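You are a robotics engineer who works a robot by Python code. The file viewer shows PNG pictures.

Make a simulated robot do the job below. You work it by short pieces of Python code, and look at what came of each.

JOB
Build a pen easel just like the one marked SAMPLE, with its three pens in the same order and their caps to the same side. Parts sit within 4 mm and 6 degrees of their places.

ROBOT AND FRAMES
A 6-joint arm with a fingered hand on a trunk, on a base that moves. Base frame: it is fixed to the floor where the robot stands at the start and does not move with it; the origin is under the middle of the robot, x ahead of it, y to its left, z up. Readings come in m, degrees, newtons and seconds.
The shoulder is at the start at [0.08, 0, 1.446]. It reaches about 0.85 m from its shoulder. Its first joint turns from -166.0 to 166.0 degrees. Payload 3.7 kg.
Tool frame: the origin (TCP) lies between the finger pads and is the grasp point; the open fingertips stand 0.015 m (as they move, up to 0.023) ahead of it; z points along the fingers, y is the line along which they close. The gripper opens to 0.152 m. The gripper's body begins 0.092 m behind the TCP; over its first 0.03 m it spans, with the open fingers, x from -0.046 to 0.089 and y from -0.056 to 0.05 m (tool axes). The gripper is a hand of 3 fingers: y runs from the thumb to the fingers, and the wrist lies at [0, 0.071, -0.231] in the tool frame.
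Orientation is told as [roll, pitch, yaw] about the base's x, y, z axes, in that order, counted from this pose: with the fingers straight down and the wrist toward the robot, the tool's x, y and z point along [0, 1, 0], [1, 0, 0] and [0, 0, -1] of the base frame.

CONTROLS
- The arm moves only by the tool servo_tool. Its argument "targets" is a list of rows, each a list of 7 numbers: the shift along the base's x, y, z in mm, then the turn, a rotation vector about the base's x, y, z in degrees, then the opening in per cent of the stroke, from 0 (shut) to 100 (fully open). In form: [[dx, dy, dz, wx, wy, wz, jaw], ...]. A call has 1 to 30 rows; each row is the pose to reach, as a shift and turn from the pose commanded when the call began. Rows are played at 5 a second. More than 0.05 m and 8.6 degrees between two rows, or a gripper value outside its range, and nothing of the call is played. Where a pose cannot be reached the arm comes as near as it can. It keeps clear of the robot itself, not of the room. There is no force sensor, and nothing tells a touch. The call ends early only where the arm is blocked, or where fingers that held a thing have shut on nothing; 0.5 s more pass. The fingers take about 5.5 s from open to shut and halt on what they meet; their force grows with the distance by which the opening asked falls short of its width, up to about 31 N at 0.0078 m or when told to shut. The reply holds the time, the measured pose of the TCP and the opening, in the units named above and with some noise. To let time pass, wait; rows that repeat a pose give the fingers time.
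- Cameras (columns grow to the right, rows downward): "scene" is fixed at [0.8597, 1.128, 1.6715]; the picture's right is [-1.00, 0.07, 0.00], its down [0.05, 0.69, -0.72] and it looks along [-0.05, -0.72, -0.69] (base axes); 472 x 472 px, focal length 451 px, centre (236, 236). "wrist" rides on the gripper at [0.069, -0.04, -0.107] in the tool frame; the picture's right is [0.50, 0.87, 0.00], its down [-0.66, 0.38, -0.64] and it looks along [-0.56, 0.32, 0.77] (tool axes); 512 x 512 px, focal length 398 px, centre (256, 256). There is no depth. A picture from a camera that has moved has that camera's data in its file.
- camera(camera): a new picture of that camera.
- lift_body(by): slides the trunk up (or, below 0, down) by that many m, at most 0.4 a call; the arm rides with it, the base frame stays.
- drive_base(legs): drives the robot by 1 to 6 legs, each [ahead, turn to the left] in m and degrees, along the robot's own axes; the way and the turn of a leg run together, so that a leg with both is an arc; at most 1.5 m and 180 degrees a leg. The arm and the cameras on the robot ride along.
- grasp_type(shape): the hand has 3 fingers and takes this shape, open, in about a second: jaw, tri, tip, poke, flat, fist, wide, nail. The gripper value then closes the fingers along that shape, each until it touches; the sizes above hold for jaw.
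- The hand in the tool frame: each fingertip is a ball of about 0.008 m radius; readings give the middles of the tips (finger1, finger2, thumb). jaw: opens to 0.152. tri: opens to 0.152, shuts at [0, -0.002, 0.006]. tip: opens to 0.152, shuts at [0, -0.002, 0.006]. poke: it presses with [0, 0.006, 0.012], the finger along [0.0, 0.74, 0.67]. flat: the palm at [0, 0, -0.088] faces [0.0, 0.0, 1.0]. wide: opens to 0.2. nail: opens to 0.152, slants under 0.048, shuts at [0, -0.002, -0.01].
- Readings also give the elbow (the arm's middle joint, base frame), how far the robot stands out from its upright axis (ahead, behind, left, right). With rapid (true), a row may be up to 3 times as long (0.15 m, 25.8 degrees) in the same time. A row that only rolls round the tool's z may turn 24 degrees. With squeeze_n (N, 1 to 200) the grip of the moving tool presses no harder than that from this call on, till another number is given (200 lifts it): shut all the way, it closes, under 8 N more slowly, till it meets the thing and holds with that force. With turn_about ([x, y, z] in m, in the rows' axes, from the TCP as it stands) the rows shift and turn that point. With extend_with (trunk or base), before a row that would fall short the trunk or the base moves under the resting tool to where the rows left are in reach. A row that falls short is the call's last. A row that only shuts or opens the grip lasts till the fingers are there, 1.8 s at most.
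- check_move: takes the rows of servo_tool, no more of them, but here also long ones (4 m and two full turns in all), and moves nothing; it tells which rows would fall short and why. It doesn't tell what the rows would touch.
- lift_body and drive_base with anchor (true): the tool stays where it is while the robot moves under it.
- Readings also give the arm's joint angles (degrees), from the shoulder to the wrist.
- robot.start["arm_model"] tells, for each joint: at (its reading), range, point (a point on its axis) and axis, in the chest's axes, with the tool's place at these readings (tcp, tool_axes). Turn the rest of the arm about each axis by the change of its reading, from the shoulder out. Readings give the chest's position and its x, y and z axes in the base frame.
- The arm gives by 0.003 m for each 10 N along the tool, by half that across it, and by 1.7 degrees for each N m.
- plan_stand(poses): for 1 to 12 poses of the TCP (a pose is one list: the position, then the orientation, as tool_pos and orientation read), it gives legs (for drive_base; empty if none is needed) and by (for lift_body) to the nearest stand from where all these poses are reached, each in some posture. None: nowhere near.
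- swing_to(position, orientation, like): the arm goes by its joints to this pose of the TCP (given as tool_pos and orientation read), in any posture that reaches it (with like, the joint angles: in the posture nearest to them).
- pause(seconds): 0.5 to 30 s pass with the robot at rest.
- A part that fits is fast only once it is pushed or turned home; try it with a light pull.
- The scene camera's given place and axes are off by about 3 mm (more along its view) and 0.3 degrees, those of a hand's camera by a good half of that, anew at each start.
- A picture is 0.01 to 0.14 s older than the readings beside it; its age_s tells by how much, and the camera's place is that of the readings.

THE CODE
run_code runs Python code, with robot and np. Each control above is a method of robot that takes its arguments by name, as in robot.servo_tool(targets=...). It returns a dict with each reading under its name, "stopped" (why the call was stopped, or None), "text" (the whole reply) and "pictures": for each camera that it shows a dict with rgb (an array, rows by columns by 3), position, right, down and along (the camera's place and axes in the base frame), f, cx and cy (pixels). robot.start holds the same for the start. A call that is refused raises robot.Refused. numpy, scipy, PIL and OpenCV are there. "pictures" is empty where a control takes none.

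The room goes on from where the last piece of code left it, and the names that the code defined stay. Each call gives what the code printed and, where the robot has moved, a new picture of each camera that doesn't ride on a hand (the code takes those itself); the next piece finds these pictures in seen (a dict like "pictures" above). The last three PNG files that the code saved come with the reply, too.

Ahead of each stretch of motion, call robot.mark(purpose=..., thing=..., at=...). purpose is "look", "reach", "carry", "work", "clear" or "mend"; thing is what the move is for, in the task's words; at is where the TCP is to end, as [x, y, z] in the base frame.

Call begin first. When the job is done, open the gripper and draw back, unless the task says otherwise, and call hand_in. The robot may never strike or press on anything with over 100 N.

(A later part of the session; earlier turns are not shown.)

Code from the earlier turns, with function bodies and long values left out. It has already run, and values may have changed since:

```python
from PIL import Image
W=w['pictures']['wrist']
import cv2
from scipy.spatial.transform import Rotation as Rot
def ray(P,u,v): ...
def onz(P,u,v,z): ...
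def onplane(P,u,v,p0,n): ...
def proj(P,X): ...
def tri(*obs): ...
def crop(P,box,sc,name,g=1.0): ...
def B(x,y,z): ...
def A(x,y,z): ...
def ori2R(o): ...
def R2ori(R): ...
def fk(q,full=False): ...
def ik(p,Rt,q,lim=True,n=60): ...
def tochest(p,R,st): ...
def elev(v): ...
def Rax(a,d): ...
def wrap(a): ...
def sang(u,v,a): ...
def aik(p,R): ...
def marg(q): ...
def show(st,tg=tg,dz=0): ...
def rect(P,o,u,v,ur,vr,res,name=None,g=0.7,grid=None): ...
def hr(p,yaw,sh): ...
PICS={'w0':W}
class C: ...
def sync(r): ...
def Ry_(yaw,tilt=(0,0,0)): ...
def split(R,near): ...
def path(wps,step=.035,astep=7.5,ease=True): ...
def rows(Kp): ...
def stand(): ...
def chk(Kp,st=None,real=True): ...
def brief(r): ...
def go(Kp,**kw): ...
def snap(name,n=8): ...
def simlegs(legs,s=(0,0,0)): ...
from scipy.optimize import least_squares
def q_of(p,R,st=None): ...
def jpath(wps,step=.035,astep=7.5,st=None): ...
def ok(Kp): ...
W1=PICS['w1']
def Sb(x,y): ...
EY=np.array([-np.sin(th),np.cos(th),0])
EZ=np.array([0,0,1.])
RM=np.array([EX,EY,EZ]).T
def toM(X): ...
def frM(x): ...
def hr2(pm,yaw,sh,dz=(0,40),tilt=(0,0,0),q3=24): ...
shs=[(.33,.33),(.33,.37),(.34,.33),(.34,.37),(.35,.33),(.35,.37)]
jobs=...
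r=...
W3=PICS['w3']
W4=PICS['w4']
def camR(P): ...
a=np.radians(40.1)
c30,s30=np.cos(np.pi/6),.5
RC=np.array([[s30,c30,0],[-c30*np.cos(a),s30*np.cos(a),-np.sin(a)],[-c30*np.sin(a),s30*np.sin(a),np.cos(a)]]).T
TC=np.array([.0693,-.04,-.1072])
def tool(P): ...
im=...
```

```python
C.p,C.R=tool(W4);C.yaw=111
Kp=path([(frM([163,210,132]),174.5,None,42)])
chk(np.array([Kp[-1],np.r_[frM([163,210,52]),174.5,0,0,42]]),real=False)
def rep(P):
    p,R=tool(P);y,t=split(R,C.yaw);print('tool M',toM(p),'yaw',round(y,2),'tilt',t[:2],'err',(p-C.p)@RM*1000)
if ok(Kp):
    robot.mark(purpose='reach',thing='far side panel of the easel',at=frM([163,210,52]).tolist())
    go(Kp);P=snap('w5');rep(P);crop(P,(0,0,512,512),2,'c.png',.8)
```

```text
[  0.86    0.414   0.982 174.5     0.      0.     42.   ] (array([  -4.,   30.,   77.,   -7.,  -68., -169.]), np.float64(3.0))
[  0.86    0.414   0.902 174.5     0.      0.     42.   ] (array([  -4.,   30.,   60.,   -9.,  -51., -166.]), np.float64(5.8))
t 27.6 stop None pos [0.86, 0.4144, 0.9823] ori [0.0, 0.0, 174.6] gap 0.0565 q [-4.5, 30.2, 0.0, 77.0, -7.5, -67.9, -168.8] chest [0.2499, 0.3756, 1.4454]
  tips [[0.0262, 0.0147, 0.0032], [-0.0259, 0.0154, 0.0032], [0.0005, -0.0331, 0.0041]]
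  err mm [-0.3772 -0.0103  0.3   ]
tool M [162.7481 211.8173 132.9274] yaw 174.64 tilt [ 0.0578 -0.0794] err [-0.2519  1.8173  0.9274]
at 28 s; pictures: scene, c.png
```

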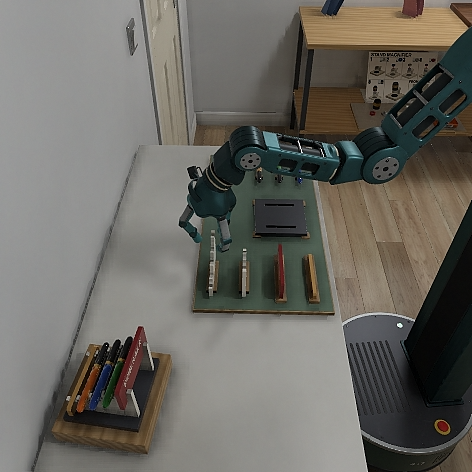

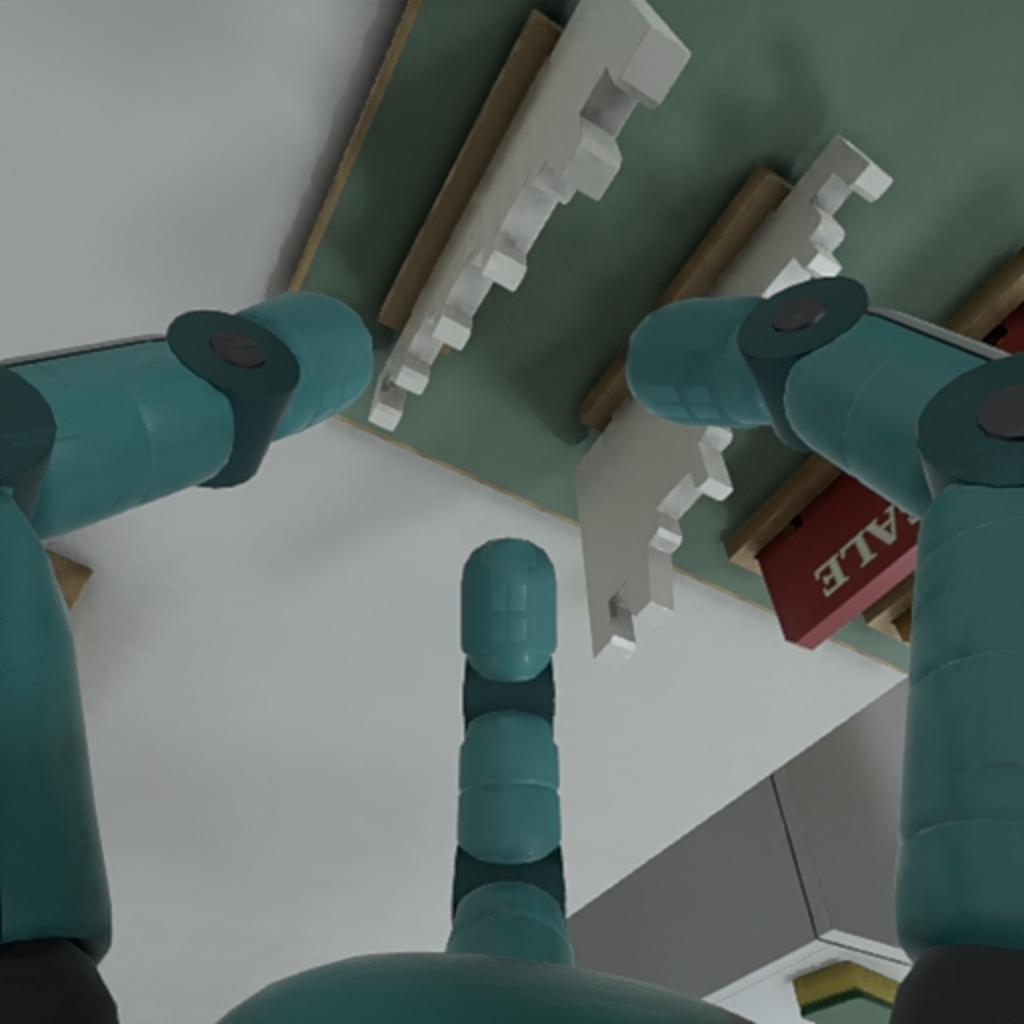

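```python
from scipy.ndimage import map_coordinates
from scipy.spatial import cKDTree
import time
PR={};SG={}
def par(sig,**k):
    for n,v in k.items(): PR[n]=float(v);SG[n]=(float(v),sig)
def pose(n,x,y,z,rz=0,sr=1.):
    par(10,**{n+'x':x,n+'y':y,n+'z':z});par(sr,**{n+'a':0,n+'b':0});par(3,**{n+'c':rz})
par(2,cx=0,cy=0,cz=0);par(.25,ca=0,cb=0,cc=0);par(.3,cf=0);par(.002,ck=0)
par(1,t=8,L=63,tab=40,H=83.5,h0=-54.2,h1=-45.6,hf=71,h2=-37.7,n0=-29.4,nw=15,du=25.7,dv=15.7,nf=57,nb=8.3,nl=7.3,lw=5.2,r0=48,r1=56.4,rf=13,rt=25,tabd=12)
par(1.5,bw=67.5,bl=70,bt=14,sl=40.5,sw=4.5,sp=45,hl=68,hh=55,ht=8,rl=68,rh=25,rt2=8,mw=158,ml=307,hn=13,rn=12.5)
par(2,gl=46,gw=12,gh=12,Gl=76,Gh=10)
pose('s1',167,211.7,17.5,90);pose('s2',92,211.7,17.5,-90);pose('b',0,-2,17,0,.05);pose('h',9,211.7,7);pose('r',-66,211.7,5);pose('m',47,-3,3,0,.05)
for n,x in(('g1',167),('g2',92),('g3',9),('g4',-66)):par(5,**{n+'x':x,n+'y':211.7})
def PO(p,n): return Rot.from_rotvec([p[n+'a'],p[n+'b'],0],degrees=True).as_matrix()@Rax(EZ,p[n+'c']),np.array([p[n+'x'],p[n+'y'],p[n+'z']])
def sidepoly(p):
    L=p['L'];V=[(-L,0),(-L,p['H']),(p['h0'],p['H']),(p['h0'],p['hf']),(p['h1'],p['hf']),(p['h1'],p['H']),(p['h2'],p['H'])];u=p['h2']
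    for i in range(3):
        a=p['n0']+i*p['du'];f=p['nf']-i*p['dv']
        V+=[(u,f+p['nb']),(a,f+p['nb']),(a,f),(a+p['nw'],f),(a+p['nw'],f+p['nl'])];u=a+p['nw']+p['lw'];V+=[(u,f+p['nl'])]
    V+=[(u,p['rt']),(p['r0'],p['rt']),(p['r0'],p['rf']),(p['r1'],p['rf']),(p['r1'],p['rt']),(L,p['rt']),(L,0),(p['tab'],0),(p['tab'],-p['tabd']),(-p['tab'],-p['tabd']),(-p['tab'],0)]
    return np.array(V)
def box2(a,b,y=0): return np.array([(-a,y-b),(-a,y+b),(a,y+b),(a,y-b)])
def barpoly(p,l,h,n):
    s=p['sp'];w=p.get('bnw',4.4)
    return np.array([(-l,0),(-l,h-3),(-l+3,h),(l-3,h),(l,h-3),(l,0),(s+w,0),(s+w,n),(s-w,n),(s-w,0),(-s+w,0),(-s+w,n),(-s-w,n),(-s-w,0)])
Axz=np.array([[1,0,0],[0,0,1],[0,-1,0.]]).T;Ayz=np.array([[0,1,0],[0,0,1],[1,0,0.]]).T
def prism(p,n):
    k=n[0]
    if k=='g':
        R,_=PO(p,'m');big=n in('g3','g4');h=p['Gh' if big else 'gh']
        return [box2(p['gw'],p['Gl' if big else 'gl'])],h,R,np.array([p[n+'x'],p[n+'y'],p['mz']+h/2])
    R,o=PO(p,n)
    if k=='s':return [sidepoly(p)],p['t'],R@Axz,o
    if k=='h':return [barpoly(p,p['hl'],p['hh'],p['hn'])],p['ht'],R@Ayz,o
    if k=='r':return [barpoly(p,p['rl'],p['rh'],p['rn'])],p['rt2'],R@Ayz,o
    if k=='b':return [box2(p['bw'],p['bl']),box2(p['sl'],p['sw'],p['sp']),box2(p['sl'],p['sw'],-p['sp'])],p['bt'],R,o-R[:,2]*p['bt']/2
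    if k=='m':return [box2(p['mw'],p['ml'])],.01,R,o
def edges(p,n):
    polys,t,R,o=prism(p,n);E=[]
    for V in polys:
        A_=np.c_[V,np.full(len(V),t/2)];B_=np.c_[V,np.full(len(V),-t/2)]
        E+=[np.stack([A_,np.roll(A_,-1,0)],1)]
        if t>.1:E+=[np.stack([B_,np.roll(B_,-1,0)],1),np.stack([A_,B_],1)]
    return np.concatenate(E)@R.T+o
def cam(p,k):
    P=PICS[k]
    if 'tl' not in P:
        tp,tR=tool(P);P['tl']=(toM(tp),RM.T@tR)
    tp,tR=P['tl'];d=np.array([p.get(k+c,0) for c in 'XYZ'])
    return tp+d+tR@(TC*1000+[p['cx'],p['cy'],p['cz']]),tR@RC@Rot.from_rotvec([p['ca'],p['cb'],p['cc']],degrees=True).as_matrix(),397.6+p['cf'],p['ck']
def pj(c,X):
    Y=(np.asarray(X,float)-c[0])@c[1];u=Y[...,:2]/np.maximum(Y[...,2:],1)
    return 256+c[2]*u*(1+c[3]*np.minimum((u**2).sum(-1,keepdims=True),1.2))
def bp(k,u,v,ax,val):
    c=cam(PR,k);x=np.array([u-256,v-256])/c[2];x=x/(1+c[3]*(x@x));d=c[1]@np.r_[x,1];return c[0]+d*(val-c[0][ax])/d[ax]
def hidden(p,objs,X,cpos):
    H_=np.zeros(len(X),bool)
    for n in objs:
        polys,t,R,o=prism(p,n)
        if t<.1:continue
        M=np.zeros((2000,2000),np.uint8)
        for i,V in enumerate(polys):cv2.fillPoly(M,[np.round(V*10+1000).astype(np.int32)],1 if i==0 else 0)
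        M=cv2.erode(M,np.ones((5,5),np.uint8))
        x=(X-o)@R;d=(cpos-X)@R;d/=np.linalg.norm(d,axis=1,keepdims=True)
        ta=(-t/2+.1-x[:,2])/d[:,2];tb=(t/2-.1-x[:,2])/d[:,2];lo=np.maximum(np.minimum(ta,tb),0);hi=np.minimum(np.maximum(ta,tb),250)
        for f in np.linspace(0,1,40):
            q=np.clip(np.round((x+d*(lo+(hi-lo)*f)[:,None])[:,:2]*10+1000).astype(int),0,1999);H_|=(hi>lo)&(M[q[:,1],q[:,0]]>0)
    return H_
def hmask(k):
    P=PICS[k]
    if 'mask' not in P:
        a=cv2.GaussianBlur(P['rgb'].astype(np.float32),(0,0),1)+2
        m=((a[...,0]<.72*a[...,1])&(a[...,2]>.88*a[...,1])&(a[...,2]<1.35*a[...,1])).astype(np.uint8)
        m=cv2.morphologyEx(m,cv2.MORPH_OPEN,np.ones((5,5),np.uint8));m=cv2.morphologyEx(m,cv2.MORPH_CLOSE,cv2.getStructuringElement(2,(21,21)))
        P['mask']=cv2.dilate(m,cv2.getStructuringElement(2,(13,13)))
    return P['mask']
VIEW={}
def measure(k,rng=3.,use=None,sep=2.5):
    c=cam(PR,k);objs=VIEW[k];N=[];I=[];F=[];X=[];T=[];ID=[];EN=[];u=0
    for n in objs:
        E=edges(PR,n);e2=pj(c,E)
        for i in range(len(E)):
            l=min(np.linalg.norm(e2[i,1]-e2[i,0]),1500);m=max(1,int(l/1.5));f=(np.arange(m)+.5)/m;u+=1
            N+=[n]*m;I+=[i]*m;F+=list(f);ID+=[u]*m;X.append(E[i,0]+f[:,None]*(E[i,1]-E[i,0]));T+=[(E[i,1]-E[i,0])/(1e-9+np.linalg.norm(E[i,1]-E[i,0]))]*m
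            EN+=list((np.arange(m)%(1 if l<40 else 2 if l<250 else 5)==0)&(np.minimum(f,1-f)*l>2))
    N,I,F,X,T,ID,EN=np.array(N),np.array(I),np.array(F),np.concatenate(X),np.array(T),np.array(ID),np.array(EN)
    x=pj(c,X);g=(x>4).all(1)&(x<508).all(1)&((X-c[0])@c[1][:,2]>20);g[g]=~hidden(PR,objs,X[g],c[0]);g[g]=hmask(k)[x[g,1].astype(int),x[g,0].astype(int)]==0
    N,I,F,X,T,ID,EN,x=[v[g] for v in(N,I,F,X,T,ID,EN,x)];allx=x
    if len(x)==0: return dict(N=N,I=I,F=F,n=x,y=x,allx=allx)
    t=pj(c,X+T*.1)-x;t/=np.linalg.norm(t,axis=1,keepdims=True)+1e-12;nn=np.c_[-t[:,1],t[:,0]]
    g=EN&np.array([(ID[j]==ID[i]).all() for i,j in enumerate(cKDTree(x).query_ball_point(x,sep))])
    if use:g&=np.isin(N,use)
    N,I,F,x,t,nn=[v[g] for v in(N,I,F,x,t,nn)]
    s=np.arange(-rng-.75,rng+.76,.25);Q=x[:,None,None]+s[None,:,None,None]*nn[:,None,None]+np.array([-1,0,1.])[None,None,:,None]*t[:,None,None]-.5
    im=PICS[k]['rgb'].astype(float)
    pr=np.stack([map_coordinates(im[...,ch],[Q[...,1],Q[...,0]],order=3,mode='nearest').mean(-1) for ch in range(3)],-1)
    G=np.linalg.norm(pr[:,4:]-pr[:,:-4],axis=-1);ss=s[2:-2]
    pk=(G[:,1:-1]>=G[:,2:])&(G[:,1:-1]>=G[:,:-2]);sc=np.where(pk,G[:,1:-1]*np.exp(-.5*(ss[1:-1]/(.7*rng))**2),0);j=sc.argmax(1)+1;ar=np.arange(len(j))
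    a_,b_,c_=G[ar,j-1],G[ar,j],G[ar,j+1];off=ss[j]+.25*.5*(a_-c_)/(a_-2*b_+c_-1e-9);g=(sc.max(1)>0)&(b_>7)
    return dict(N=N[g],I=I[g],F=F[g],n=nn[g],y=(x+off[:,None]*nn)[g],allx=allx)
def resid(p,ms):
    Ec={};out=[]
    for k,m in ms.items():
        X=np.zeros((len(m['N']),3))
        for n in set(m['N']):
            if n not in Ec:Ec[n]=edges(p,n)
            g=m['N']==n;E=Ec[n][m['I'][g]];X[g]=E[:,0]+m['F'][g,None]*(E[:,1]-E[:,0])
        out.append(((pj(cam(p,k),X)-m['y'])*m['n']).sum(1))
    return np.concatenate(out)
def fit(keys,free,rngs=(6,4,2.5,1.5),use=None,verb=True):
    for rng in rngs:
        ms={k:measure(k,rng,use) for k in keys}
        for it in range(4):
            r=resid(PR,ms)
            if it==0:Jm=np.stack([(resid({**PR,n:PR[n]+1e-4},ms)-r)/1e-4 for n in free],1)
            w=1/(1+(r/(rng/5))**2)/.7**2;Pw=np.array([1/SG[n][1]**2 for n in free]);H_=Jm.T@(Jm*w[:,None])+np.diag(Pw)
            d=np.linalg.solve(H_,-Jm.T@(w*r)-Pw*np.array([PR[n]-SG[n][0] for n in free]))
            for n,v in zip(free,d):PR[n]+=v
    sd=np.sqrt(np.diag(np.linalg.inv(H_)))
    if verb:
        print({k:(len(m['N']),round(float(np.median(np.abs(resid(PR,{k:m})))),2)) for k,m in ms.items() if len(m['N'])})
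        print(' '.join('%s=%.2f(%.2f)'%(n,PR[n],s) for n,s in zip(free,sd)))
    return ms
def overlay(k,name,box=(0,0,512,512),sc=2,g=.7):
    m=measure(k,2);a=(255*(PICS[k]['rgb']/255.)**g).astype(np.uint8)
    im=np.array(Image.fromarray(a).crop(box).resize((int((box[2]-box[0])*sc),int((box[3]-box[1])*sc)),Image.BICUBIC))
    for x in (m['allx']-box[:2])*sc:
        if 0<=x[0]<im.shape[1] and 0<=x[1]<im.shape[0]:cv2.circle(im,(int(x[0]),int(x[1])),0 if sc<3 else 1,(255,0,255),-1)
    Image.fromarray(im).save(name)
def P6(n,c='xyzabc'):return [n+i for i in c]
ALL=['s1','s2','b','h','r','m','g1','g2','g3','g4']
for k in('w0','w1','w2','w3','w4','w5'):VIEW[k]=list(ALL)
overlay('w2','a.png');overlay('w5','b.png');overlay('w1','c.png')
```

```text
at 28 s; pictures: a.png, b.png, c.png
```

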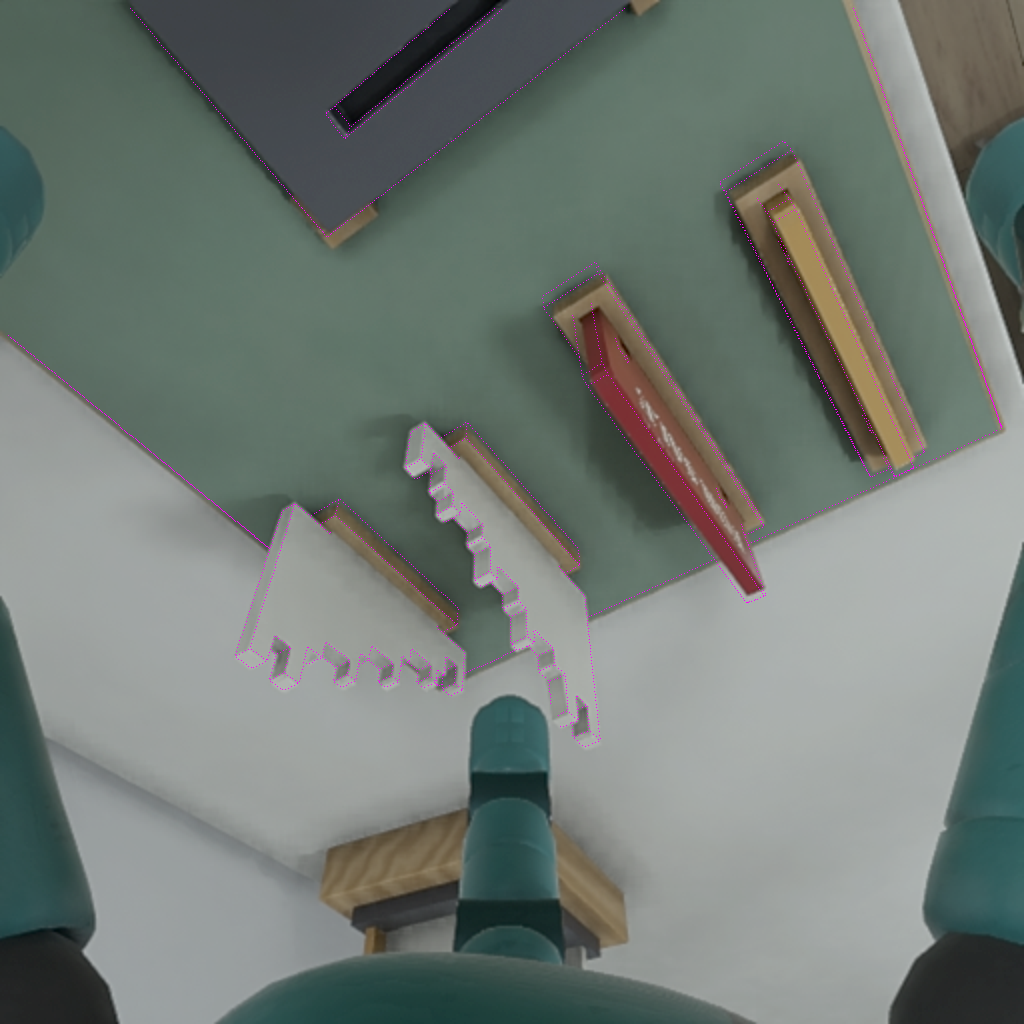

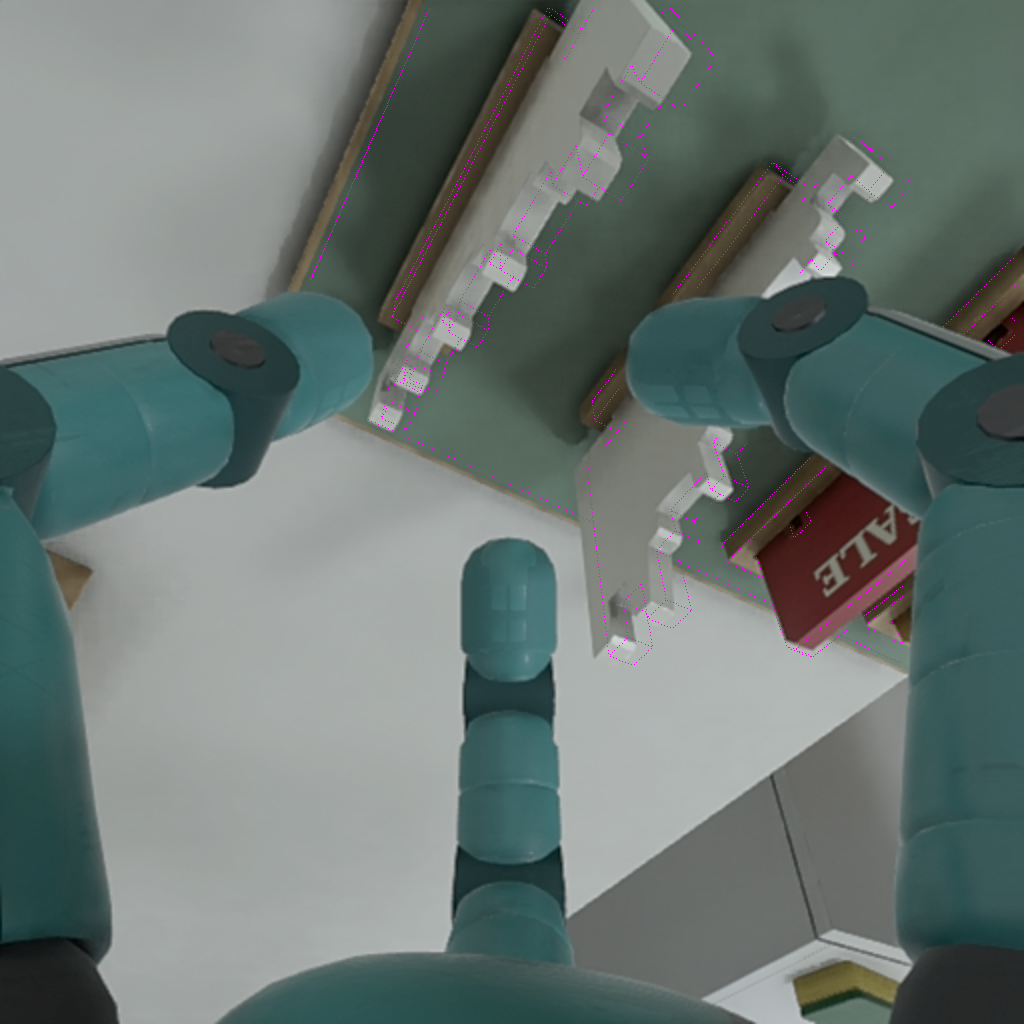

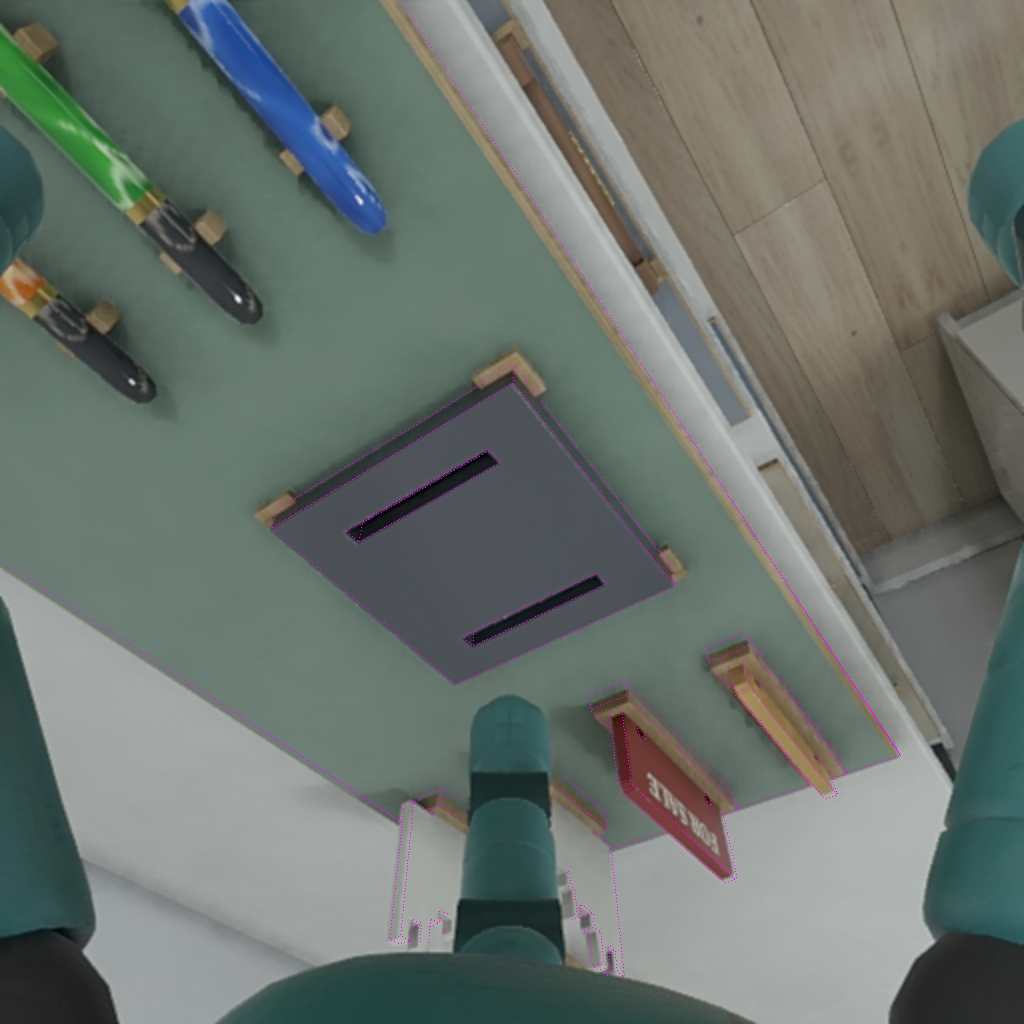

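```python
def addview(k,objs,s=.6):
    VIEW[k]=list(objs);par(s,**{k+c:0 for c in 'XYZ'})
KS=['w0','w1','w2','w3','w4','w5']
for k in KS:addview(k,ALL)
PR['w5X']=-3;PR['w5Y']=-.5;PR['by']=-3;PR['hh']=54
CAM=['cx','cy','cz','ca','cb','cc']
SHP='t L tab H h0 h1 hf h2 n0 nw du dv nf nb nl lw r0 r1 rf rt bw bl bt sl sw sp hl hh ht rl rh rt2 gl gw gh Gl Gh mw ml'.split()
POS=P6('s1')+P6('s2')+P6('b','xyzc')+P6('h','xybc')+P6('r','xybc')+P6('m','xyzc')+[g+c for g in('g1','g2','g3','g4') for c in 'xy']
OFF=lambda ks:[k+c for k in ks for c in 'XYZ']
t0=time.time()
USE=[n for n in ALL if n!='m']
fit(KS[1:],P6('s1','xyzc')+P6('s2','xyzc')+P6('b','xyzc')+P6('h','xyc')+P6('r','xyc')+[g+c for g in('g1','g2','g3','g4') for c in 'xy']+['hh','Gl','rl','hl'],(4,3),USE)
fit(KS[1:],CAM+SHP+POS+OFF(KS[1:])+['ck'],(3,2.5,2,1.5,1.5),USE);print(time.time()-t0)
overlay('w2','a.png');overlay('w5','b.png');overlay('w0','c.png')
```

```text
{'w1': (661, 0.46), 'w2': (991, 0.55), 'w3': (742, 0.7), 'w4': (648, 0.99), 'w5': (844, 0.6)}
s1x=167.41(0.02) s1y=211.89(0.04) s1z=17.97(0.05) s1c=90.11(0.03) s2x=93.39(0.02) s2y=212.20(0.04) s2z=17.77(0.06) s2c=-89.88(0.03) bx=0.13(0.09) by=-2.62(0.05) bz=18.27(0.12) bc=0.23(0.06) hx=8.10(0.05) hy=211.47(0.21) hc=-0.61(0.07) rx=-67.29(0.06) ry=209.83(0.18) rc=0.26(0.09) g1x=168.74(0.06) g1y=212.72(0.14) g2x=93.44(0.05) g2y=212.18(0.11) g3x=9.44(0.10) g3y=210.35(0.12) g4x=-67.52(0.07) g4y=210.22(0.12) hh=55.13(0.09) Gl=75.85(0.09) rl=68.43(0.18) hl=66.52(0.21)
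{'w1': (623, 0.11), 'w2': (955, 0.14), 'w3': (683, 0.15), 'w4': (634, 0.22), 'w5': (840, 0.17)}
cx=-1.64(0.71) cy=1.61(0.70) cz=-1.00(0.60) ca=0.13(0.05) cb=0.15(0.07) cc=0.09(0.08) t=7.74(0.03) L=63.86(0.13) tab=40.00(1.00) H=85.37(0.23) h0=-54.82(0.15) h1=-45.61(0.17) hf=71.61(0.25) h2=-37.22(0.13) n0=-29.24(0.11) nw=14.77(0.09) du=25.81(0.07) dv=15.87(0.08) nf=58.12(0.19) nb=8.64(0.12) nl=8.28(0.13) lw=5.47(0.09) r0=48.31(0.20) r1=56.63(0.15) rf=13.39(0.25) rt=25.94(0.21) bw=67.61(0.13) bl=69.64(0.13) bt=12.91(0.25) sl=40.37(0.19) sw=4.37(0.05) sp=45.02(0.11) hl=64.59(0.23) hh=54.75(0.29) ht=7.85(0.07) rl=67.63(0.26) rh=25.15(0.57) rt2=8.16(0.11) gl=46.94(0.12) gw=12.00(0.07) gh=8.91(0.13) Gl=75.10(0.16) Gh=9.04(0.22) mw=158.00(1.50) ml=307.00(1.50) s1x=168.19(0.65) s1y=214.84(0.65) s1z=16.39(0.37) s1a=0.31(0.09) s1b=-0.13(0.08) s1c=90.26(0.10) s2x=93.44(0.62) s2y=214.47(0.62) s2z=16.12(0.31) s2a=0.11(0.10) s2b=0.22(0.08) s2c=-89.75(0.10) bx=-0.76(0.73) by=-0.41(0.73) bz=18.79(0.44) bc=0.22(0.11) hx=8.75(0.62) hy=214.41(0.62) hb=0.10(0.16) hc=0.21(0.11) rx=-66.36(0.75) ry=211.53(0.65) rb=0.25(0.95) rc=0.21(0.13) mx=47.00(10.00) my=-3.00(10.00) mz=5.74(0.33) mc=0.22(0.10) g1x=168.32(0.66) g1y=214.97(0.66) g2x=93.51(0.62) g2y=214.58(0.63) g3x=8.81(0.61) g3y=211.16(0.61) g4x=-66.36(0.63) g4y=210.93(0.63) w1X=-0.50(0.53) w1Y=0.19(0.53) w1Z=0.09(0.40) w2X=1.42(0.31) w2Y=0.17(0.32) w2Z=-0.58(0.30) w3X=-0.00(0.37) w3Y=0.68(0.37) w3Z=0.63(0.31) w4X=-0.67(0.38) w4Y=-1.13(0.38) w4Z=0.75(0.32) w5X=-0.29(0.56) w5Y=-0.03(0.56) w5Z=-0.80(0.31) ck=-0.00(0.00)
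4.527076005935669
at 28 s; pictures: a.png, b.png, c.png
```

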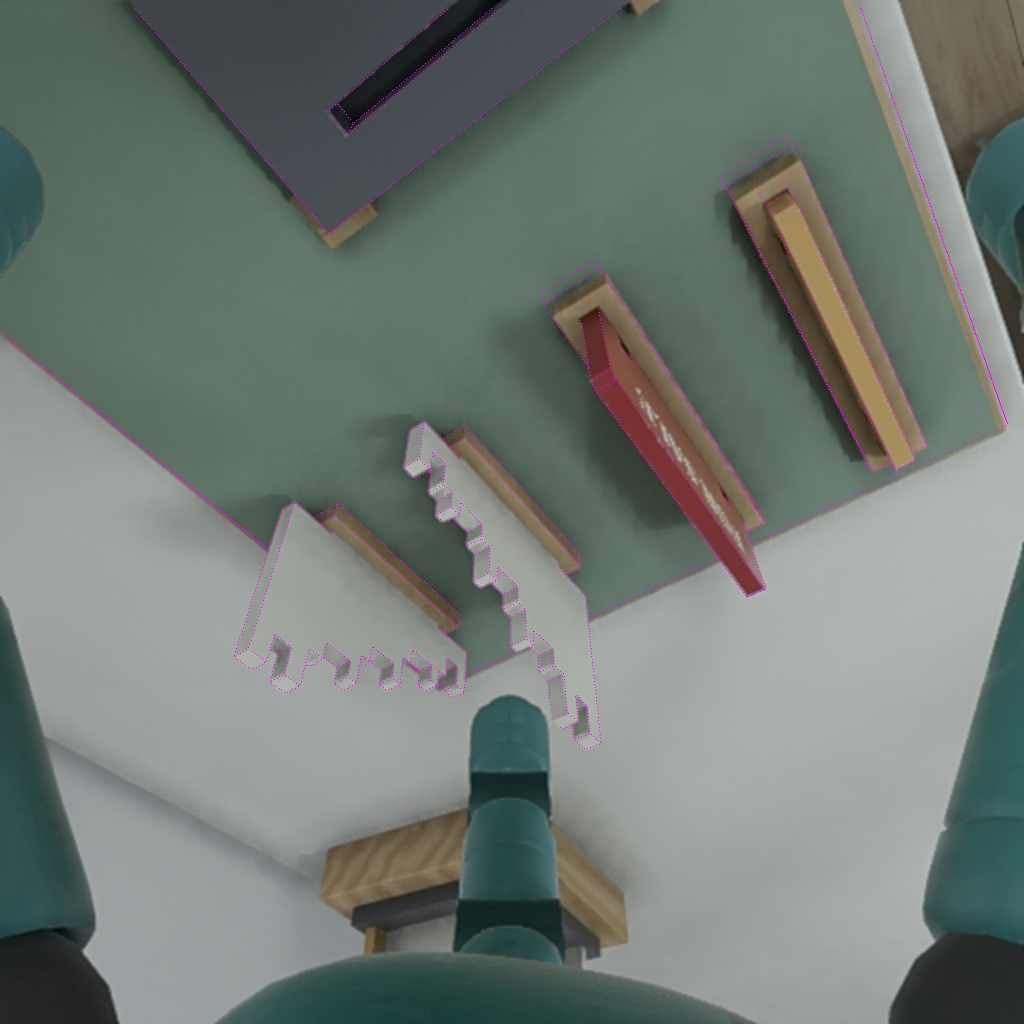

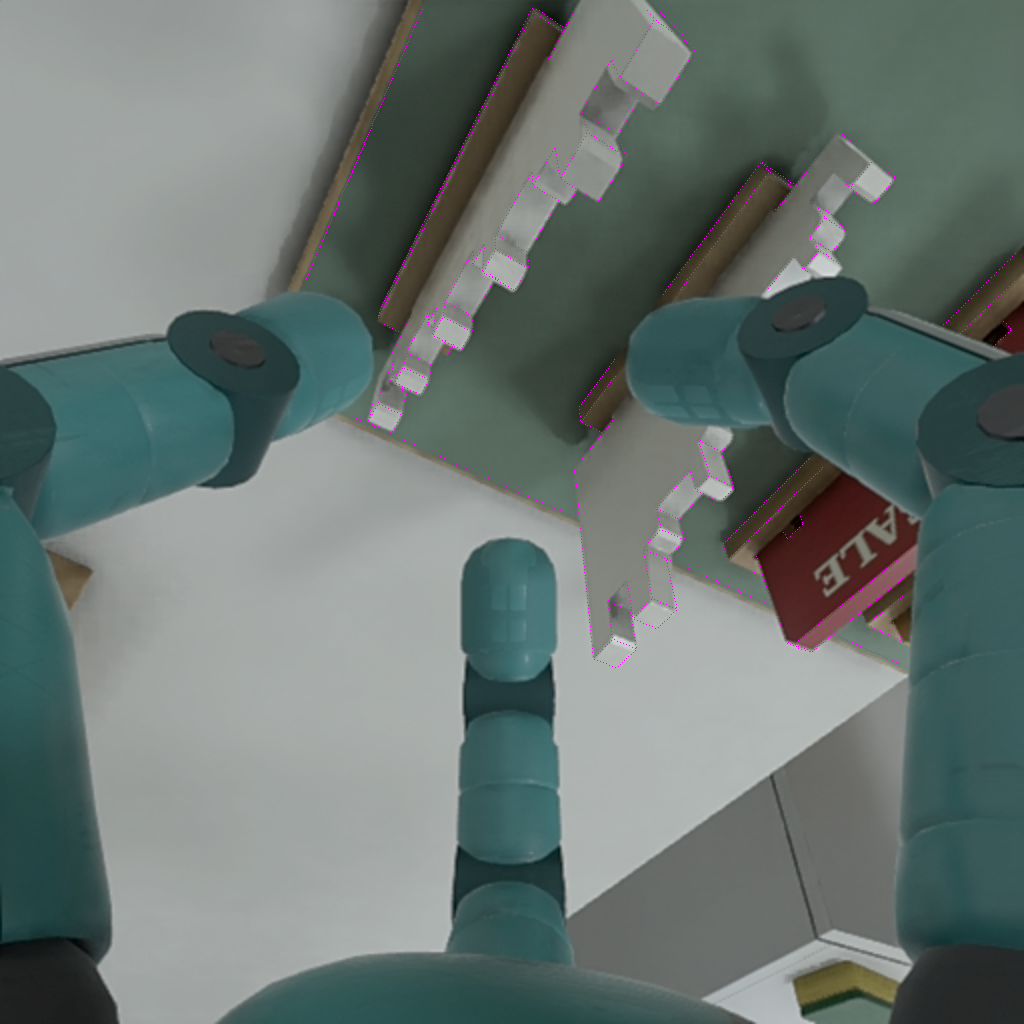

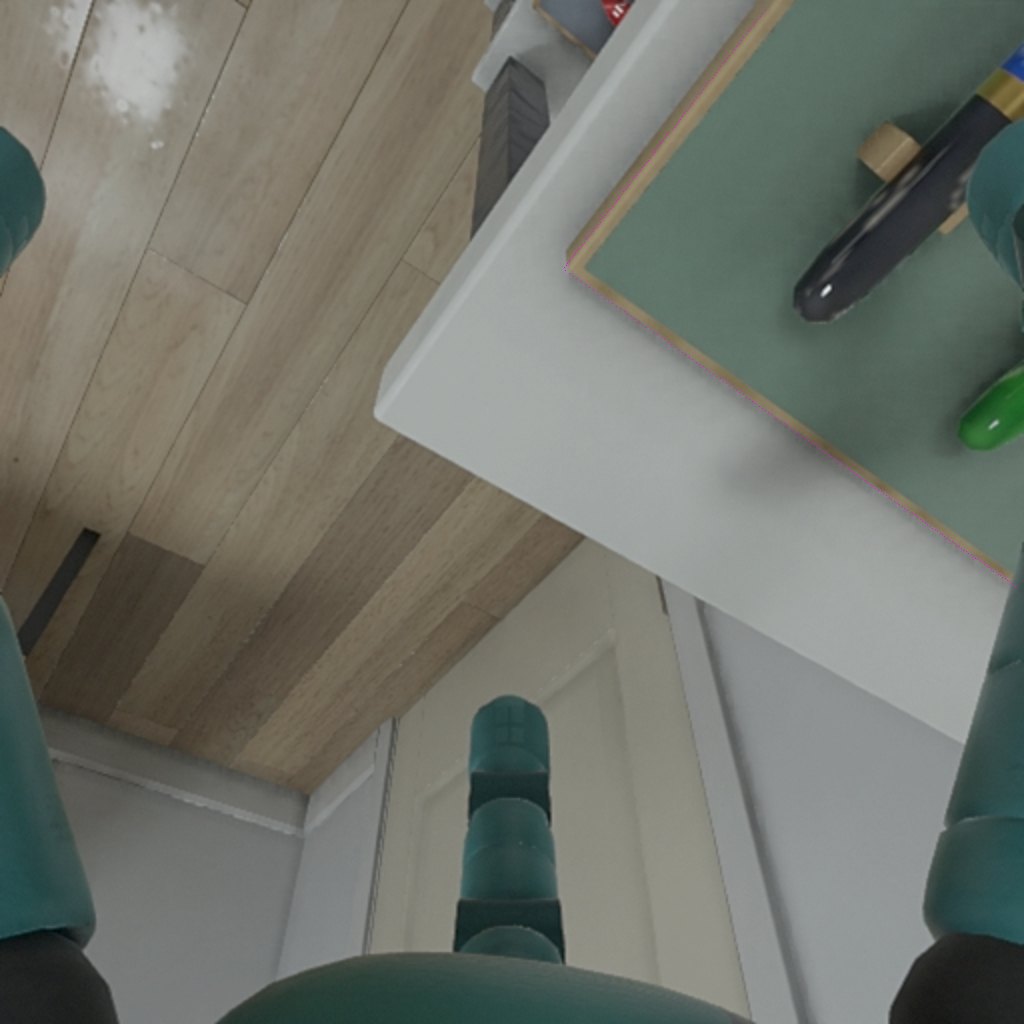

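```python
def cam(p,k):
    P=PICS[k]
    if 'tl2' not in P:
        tp,tR=tool(P);r=P.get('r',robot.start);P['tl2']=(toM((tp+np.array(r['tool_pos']))/2),RM.T@tR)
    tp,tR=P['tl2'];d=np.array([p.get(k+c,0) for c in 'XYZ']);tR=Rot.from_rotvec([p.get(k+c,0) for c in 'ABC'],degrees=True).as_matrix()@tR
    return tp+d+tR@(TC*1000+[p['cx'],p['cy'],p['cz']]),tR@RC@Rot.from_rotvec([p['ca'],p['cb'],p['cc']],degrees=True).as_matrix(),397.6+p['cf'],p['ck']
def tcp(k):
    cam(PR,k);tp,tR=PICS[k]['tl2'];return tp+[PR[k+c] for c in 'XYZ'],Rot.from_rotvec([PR[k+c] for c in 'ABC'],degrees=True).as_matrix()@tR
def addview(k,objs,s=.45):
    VIEW[k]=list(objs);par(s,**{k+c:0 for c in 'XYZ'});par(.06,**{k+c:0 for c in 'ABC'})
OFF=lambda ks:[k+c for k in ks for c in 'XYZABC']
for k in KS:addview(k,ALL)
PR.update(Gl=71.5,rl=64.6,g3y=214.3,g4y=214.3,ry=214.3,H=84,L=63.4,h0=-54.4,gl=46,mz=4.5,gh=10,Gh=10,s1z=17,s2z=17)
SG['Gl']=(72,2);SG['rl']=(65,2);SG['hl']=(65,2)
fit(KS[1:],CAM+SHP+POS+OFF(KS[1:]),(4,3,3,2.5,2,2,1.5,1.5),USE)
print([(k,np.round([PR[k+c] for c in 'XYZ'],2)) for k in KS],PR['ck'])
overlay('w2','a.png',(105,195,315,385),5,1);overlay('w5','b.png',(170,0,450,345),3.2,.8);overlay('w3','c.png',(0,0,300,230),3.5,1)
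```

```text
{'w1': (665, 0.09), 'w2': (975, 0.12), 'w3': (713, 0.13), 'w4': (638, 0.15), 'w5': (858, 0.16)}
cx=-0.50(0.58) cy=1.71(0.57) cz=-1.71(0.52) ca=0.20(0.05) cb=-0.05(0.07) cc=0.09(0.08) t=7.80(0.03) L=64.02(0.11) tab=40.00(1.00) H=85.70(0.21) h0=-54.47(0.13) h1=-45.80(0.12) hf=72.00(0.24) h2=-36.80(0.14) n0=-29.46(0.11) nw=14.79(0.10) du=25.91(0.06) dv=15.90(0.07) nf=58.35(0.18) nb=8.67(0.12) nl=8.38(0.12) lw=5.61(0.09) r0=48.53(0.17) r1=57.18(0.15) rf=13.42(0.25) rt=26.02(0.21) bw=67.71(0.12) bl=69.62(0.12) bt=12.99(0.25) sl=40.35(0.19) sw=4.38(0.05) sp=44.99(0.10) hl=64.42(0.20) hh=54.73(0.29) ht=7.86(0.07) rl=65.32(0.27) rh=25.25(0.58) rt2=8.17(0.11) gl=47.11(0.12) gw=12.07(0.07) gh=8.92(0.12) Gl=72.03(0.14) Gh=9.12(0.16) mw=158.00(1.50) ml=307.00(1.50) s1x=168.69(0.53) s1y=213.49(0.53) s1z=16.04(0.36) s1a=0.03(0.09) s1b=-0.20(0.09) s1c=90.14(0.10) s2x=93.69(0.50) s2y=213.23(0.50) s2z=15.95(0.31) s2a=0.06(0.11) s2b=0.01(0.08) s2c=-89.81(0.09) bx=-1.03(0.60) by=-1.85(0.60) bz=18.87(0.40) bc=0.17(0.10) hx=8.93(0.51) hy=213.26(0.52) hb=-0.20(0.17) hc=0.10(0.10) rx=-66.38(0.62) ry=212.56(0.57) rb=-0.08(0.83) rc=0.07(0.12) mx=47.00(10.00) my=-3.00(10.00) mz=5.55(0.32) mc=0.11(0.09) g1x=168.79(0.55) g1y=213.54(0.53) g2x=93.74(0.50) g2y=213.32(0.52) g3x=8.82(0.49) g3y=213.10(0.50) g4x=-66.46(0.51) g4y=213.00(0.53) w1X=-0.15(0.41) w1Y=0.11(0.41) w1Z=0.40(0.35) w1A=0.03(0.05) w1B=0.02(0.05) w1C=0.04(0.04) w2X=0.73(0.26) w2Y=0.22(0.28) w2Z=-0.88(0.27) w2A=-0.07(0.05) w2B=-0.04(0.04) w2C=-0.01(0.04) w3X=0.02(0.29) w3Y=0.82(0.30) w3Z=-0.06(0.25) w3A=0.02(0.05) w3B=0.07(0.04) w3C=0.04(0.04) w4X=-0.49(0.30) w4Y=-1.16(0.30) w4Z=0.66(0.25) w4A=-0.02(0.05) w4B=-0.04(0.04) w4C=-0.13(0.04) w5X=-0.13(0.43) w5Y=-0.04(0.43) w5Z=-0.02(0.26) w5A=0.01(0.05) w5B=0.02(0.05) w5C=0.06(0.04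)
[('w0', array([0., 0., 0.])), ('w1', array([-0.15,  0.11,  0.4 ])), ('w2', array([ 0.73,  0.22, -0.88])), ('w3', array([ 0.02,  0.82, -0.06])), ('w4', array([-0.49, -1.16,  0.66])), ('w5', array([-0.13, -0.04, -0.02]))] -0.002244299696336277
at 28 s; pictures: a.png, b.png, c.png
```

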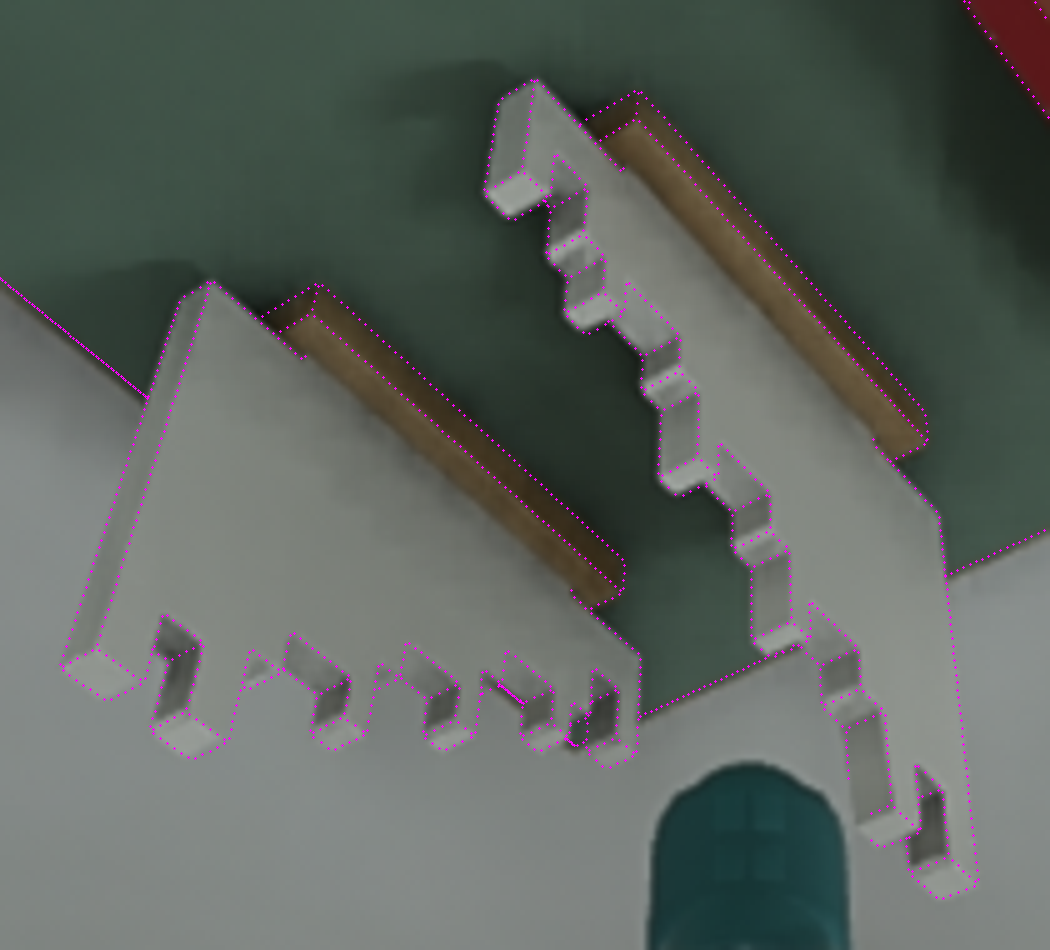

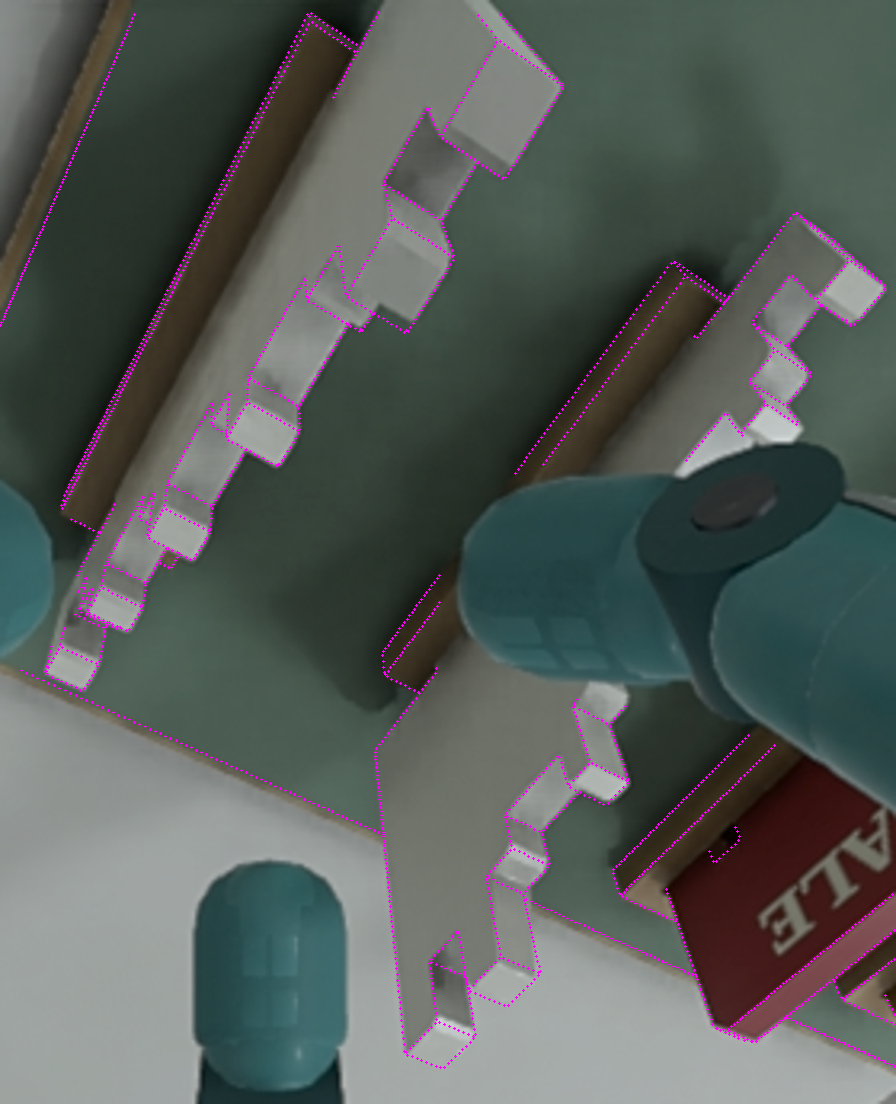

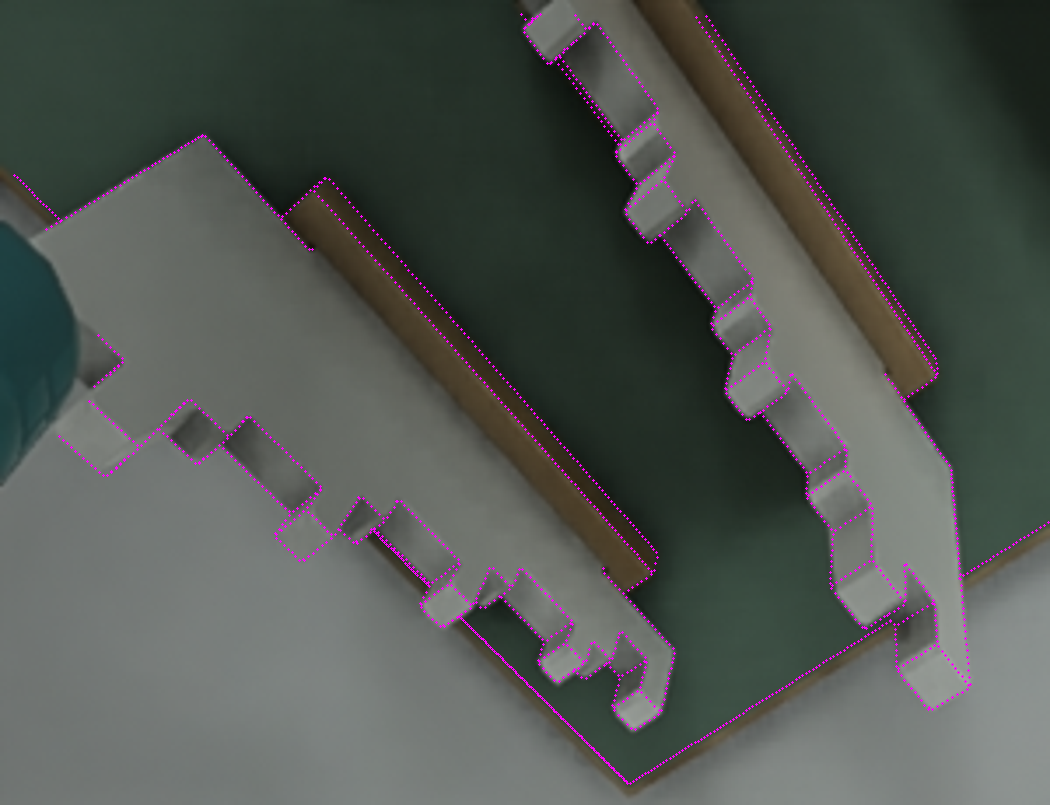

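```python
print(tcp('w5')[0])
def grip(j,n=1,**kw):
    y,t=split(C.R,C.yaw);return go(np.array([np.r_[C.p,y,t[:2],j]]*n),**kw)
Kp=path([(frM([164.5,210.3,51]),174.55,None,30)],step=.018)
Kp=np.vstack([Kp,np.r_[Kp[-1,:6],0]])
if ok(Kp):
    robot.mark(purpose='reach',thing='far side panel of the easel',at=Kp[-1,:3].tolist())
    go(Kp,squeeze_n=25);P=snap('w6');rep(P);addview('w6',ALL);overlay('w6','c.png')
```

```text
[162.5551 210.8482 132.591 ]
t 31.3 stop None pos [0.8622, 0.413, 0.9011] ori [0.0, 0.0, 174.5] gap 0.0105 q [-4.3, 30.1, 0.0, 59.7, -8.9, -50.6, -166.0] chest [0.2501, 0.3754, 1.4454]
  tips [[0.004, 0.0024, 0.0024], [-0.0029, 0.0013, 0.0033], [0.0005, -0.0172, 0.0064]]
  err mm [ 0.301  -1.5652  0.1   ]
tool M [163.0728 210.7612  51.0893] yaw 174.69 tilt [0.0316 0.0842] err [-1.4272  0.4612  0.0893]
at 31 s; pictures: scene, c.png
```

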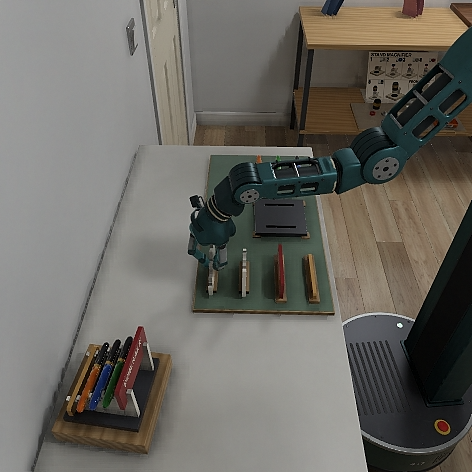

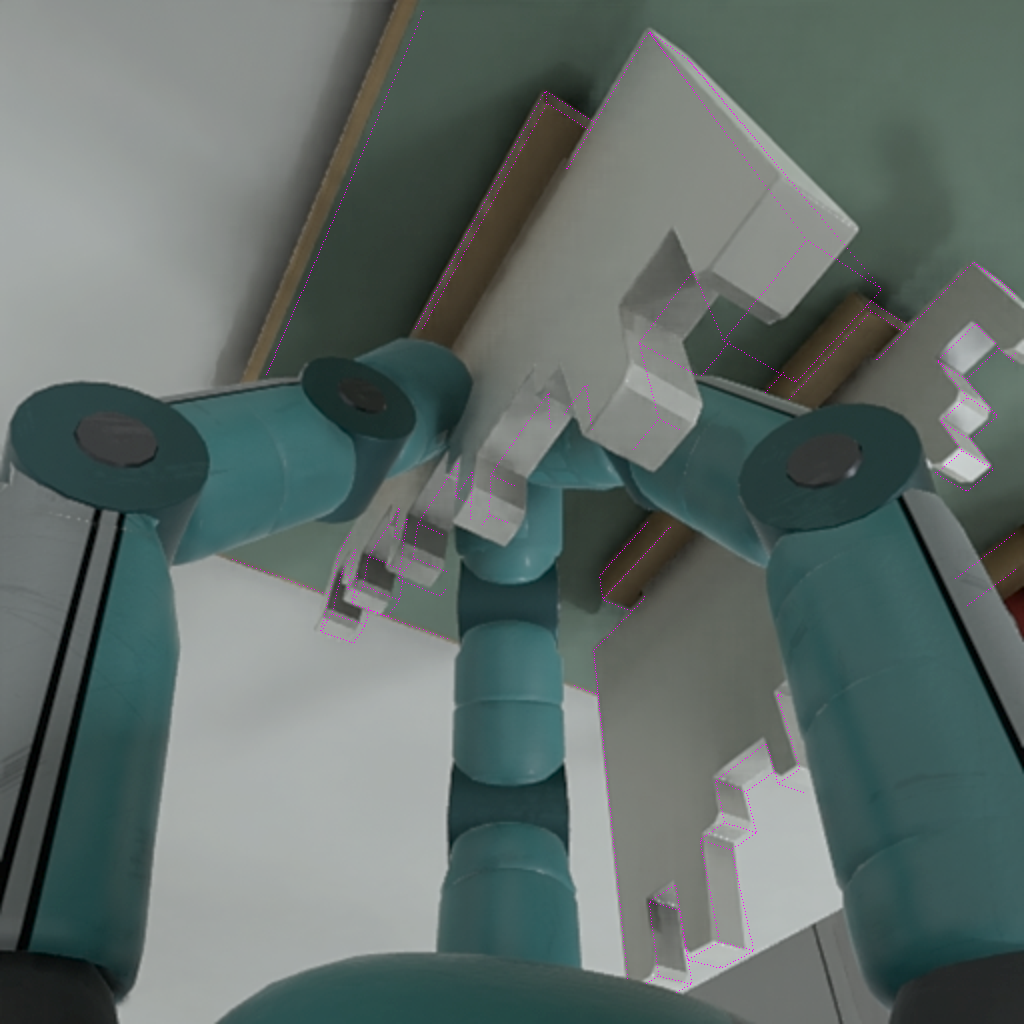

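```python
def clone(n,src,sr=5):
    for c in 'xyz':par(15,**{n+c:PR[src+c]})
    for c in 'abc':par(sr,**{n+c:PR[src+c]})
def setpose(n,R,o):
    z=R[:,2];ax=np.cross(EZ,z);s=np.linalg.norm(ax);t=np.zeros(3) if s<1e-9 else ax/s*np.degrees(np.arctan2(s,z[2]))
    M=Rot.from_rotvec(-t,degrees=True).as_matrix()@R
    par(15,**{n+'x':o[0],n+'y':o[1],n+'z':o[2]});par(5,**{n+'a':t[0],n+'b':t[1],n+'c':np.degrees(np.arctan2(M[1,0],M[0,0]))})
def pnp(k,n,pts):
    f=P6(n);x0=np.array([PR[i] for i in f])
    def rs(v):
        p={**PR,**dict(zip(f,v))};_,_,R,o=prism(p,n)
        return np.r_[np.concatenate([pj(cam(p,k),R@np.array(X)+o)-np.array(x)/2 for X,x in pts]),(v-x0)*.2]
    so=least_squares(rs,x0);PR.update(zip(f,so.x));print('pnp',so.x,np.abs(so.fun[:-6]).max())
clone('s1_6','s1');VIEW['w6']=['s1_6']+ALL[1:]
L_,H_=PR['L'],PR['H']
pnp('w6','s1_6',[((-L_,0,4),(649,29)),((-L_,H_,4),(780,174)),((-L_,H_,-4),(858,230)),((PR['h0'],PR['hf'],4),(674,229)),((PR['h2'],H_,4),(586,432)),((PR['h2'],H_,-4),(653,471)),((L_,PR['rt'],4),(315,628))])
fit(['w6'],P6('s1_6')+OFF(['w6']),(4,3,2,1.5),USE+['s1_6']);overlay('w6','c.png');print(tcp('w6')[0])
```

```text
pnp [168.415  213.9353  13.2968   1.7196   2.0865  89.7274] 1.6397437516420723
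{'w6': (1030, 0.3)}
s1_6x=168.87(0.05) s1_6y=213.00(0.06) s1_6z=16.80(0.10) s1_6a=1.38(0.05) s1_6b=2.29(0.06) s1_6c=89.96(0.04) w6X=-0.40(0.04) w6Y=-0.06(0.05) w6Z=0.75(0.06) w6A=0.01(0.04) w6B=-0.05(0.04) w6C=-0.02(0.03)
[163.6128 209.7102  51.8477]
at 31 s; pictures: c.png
```

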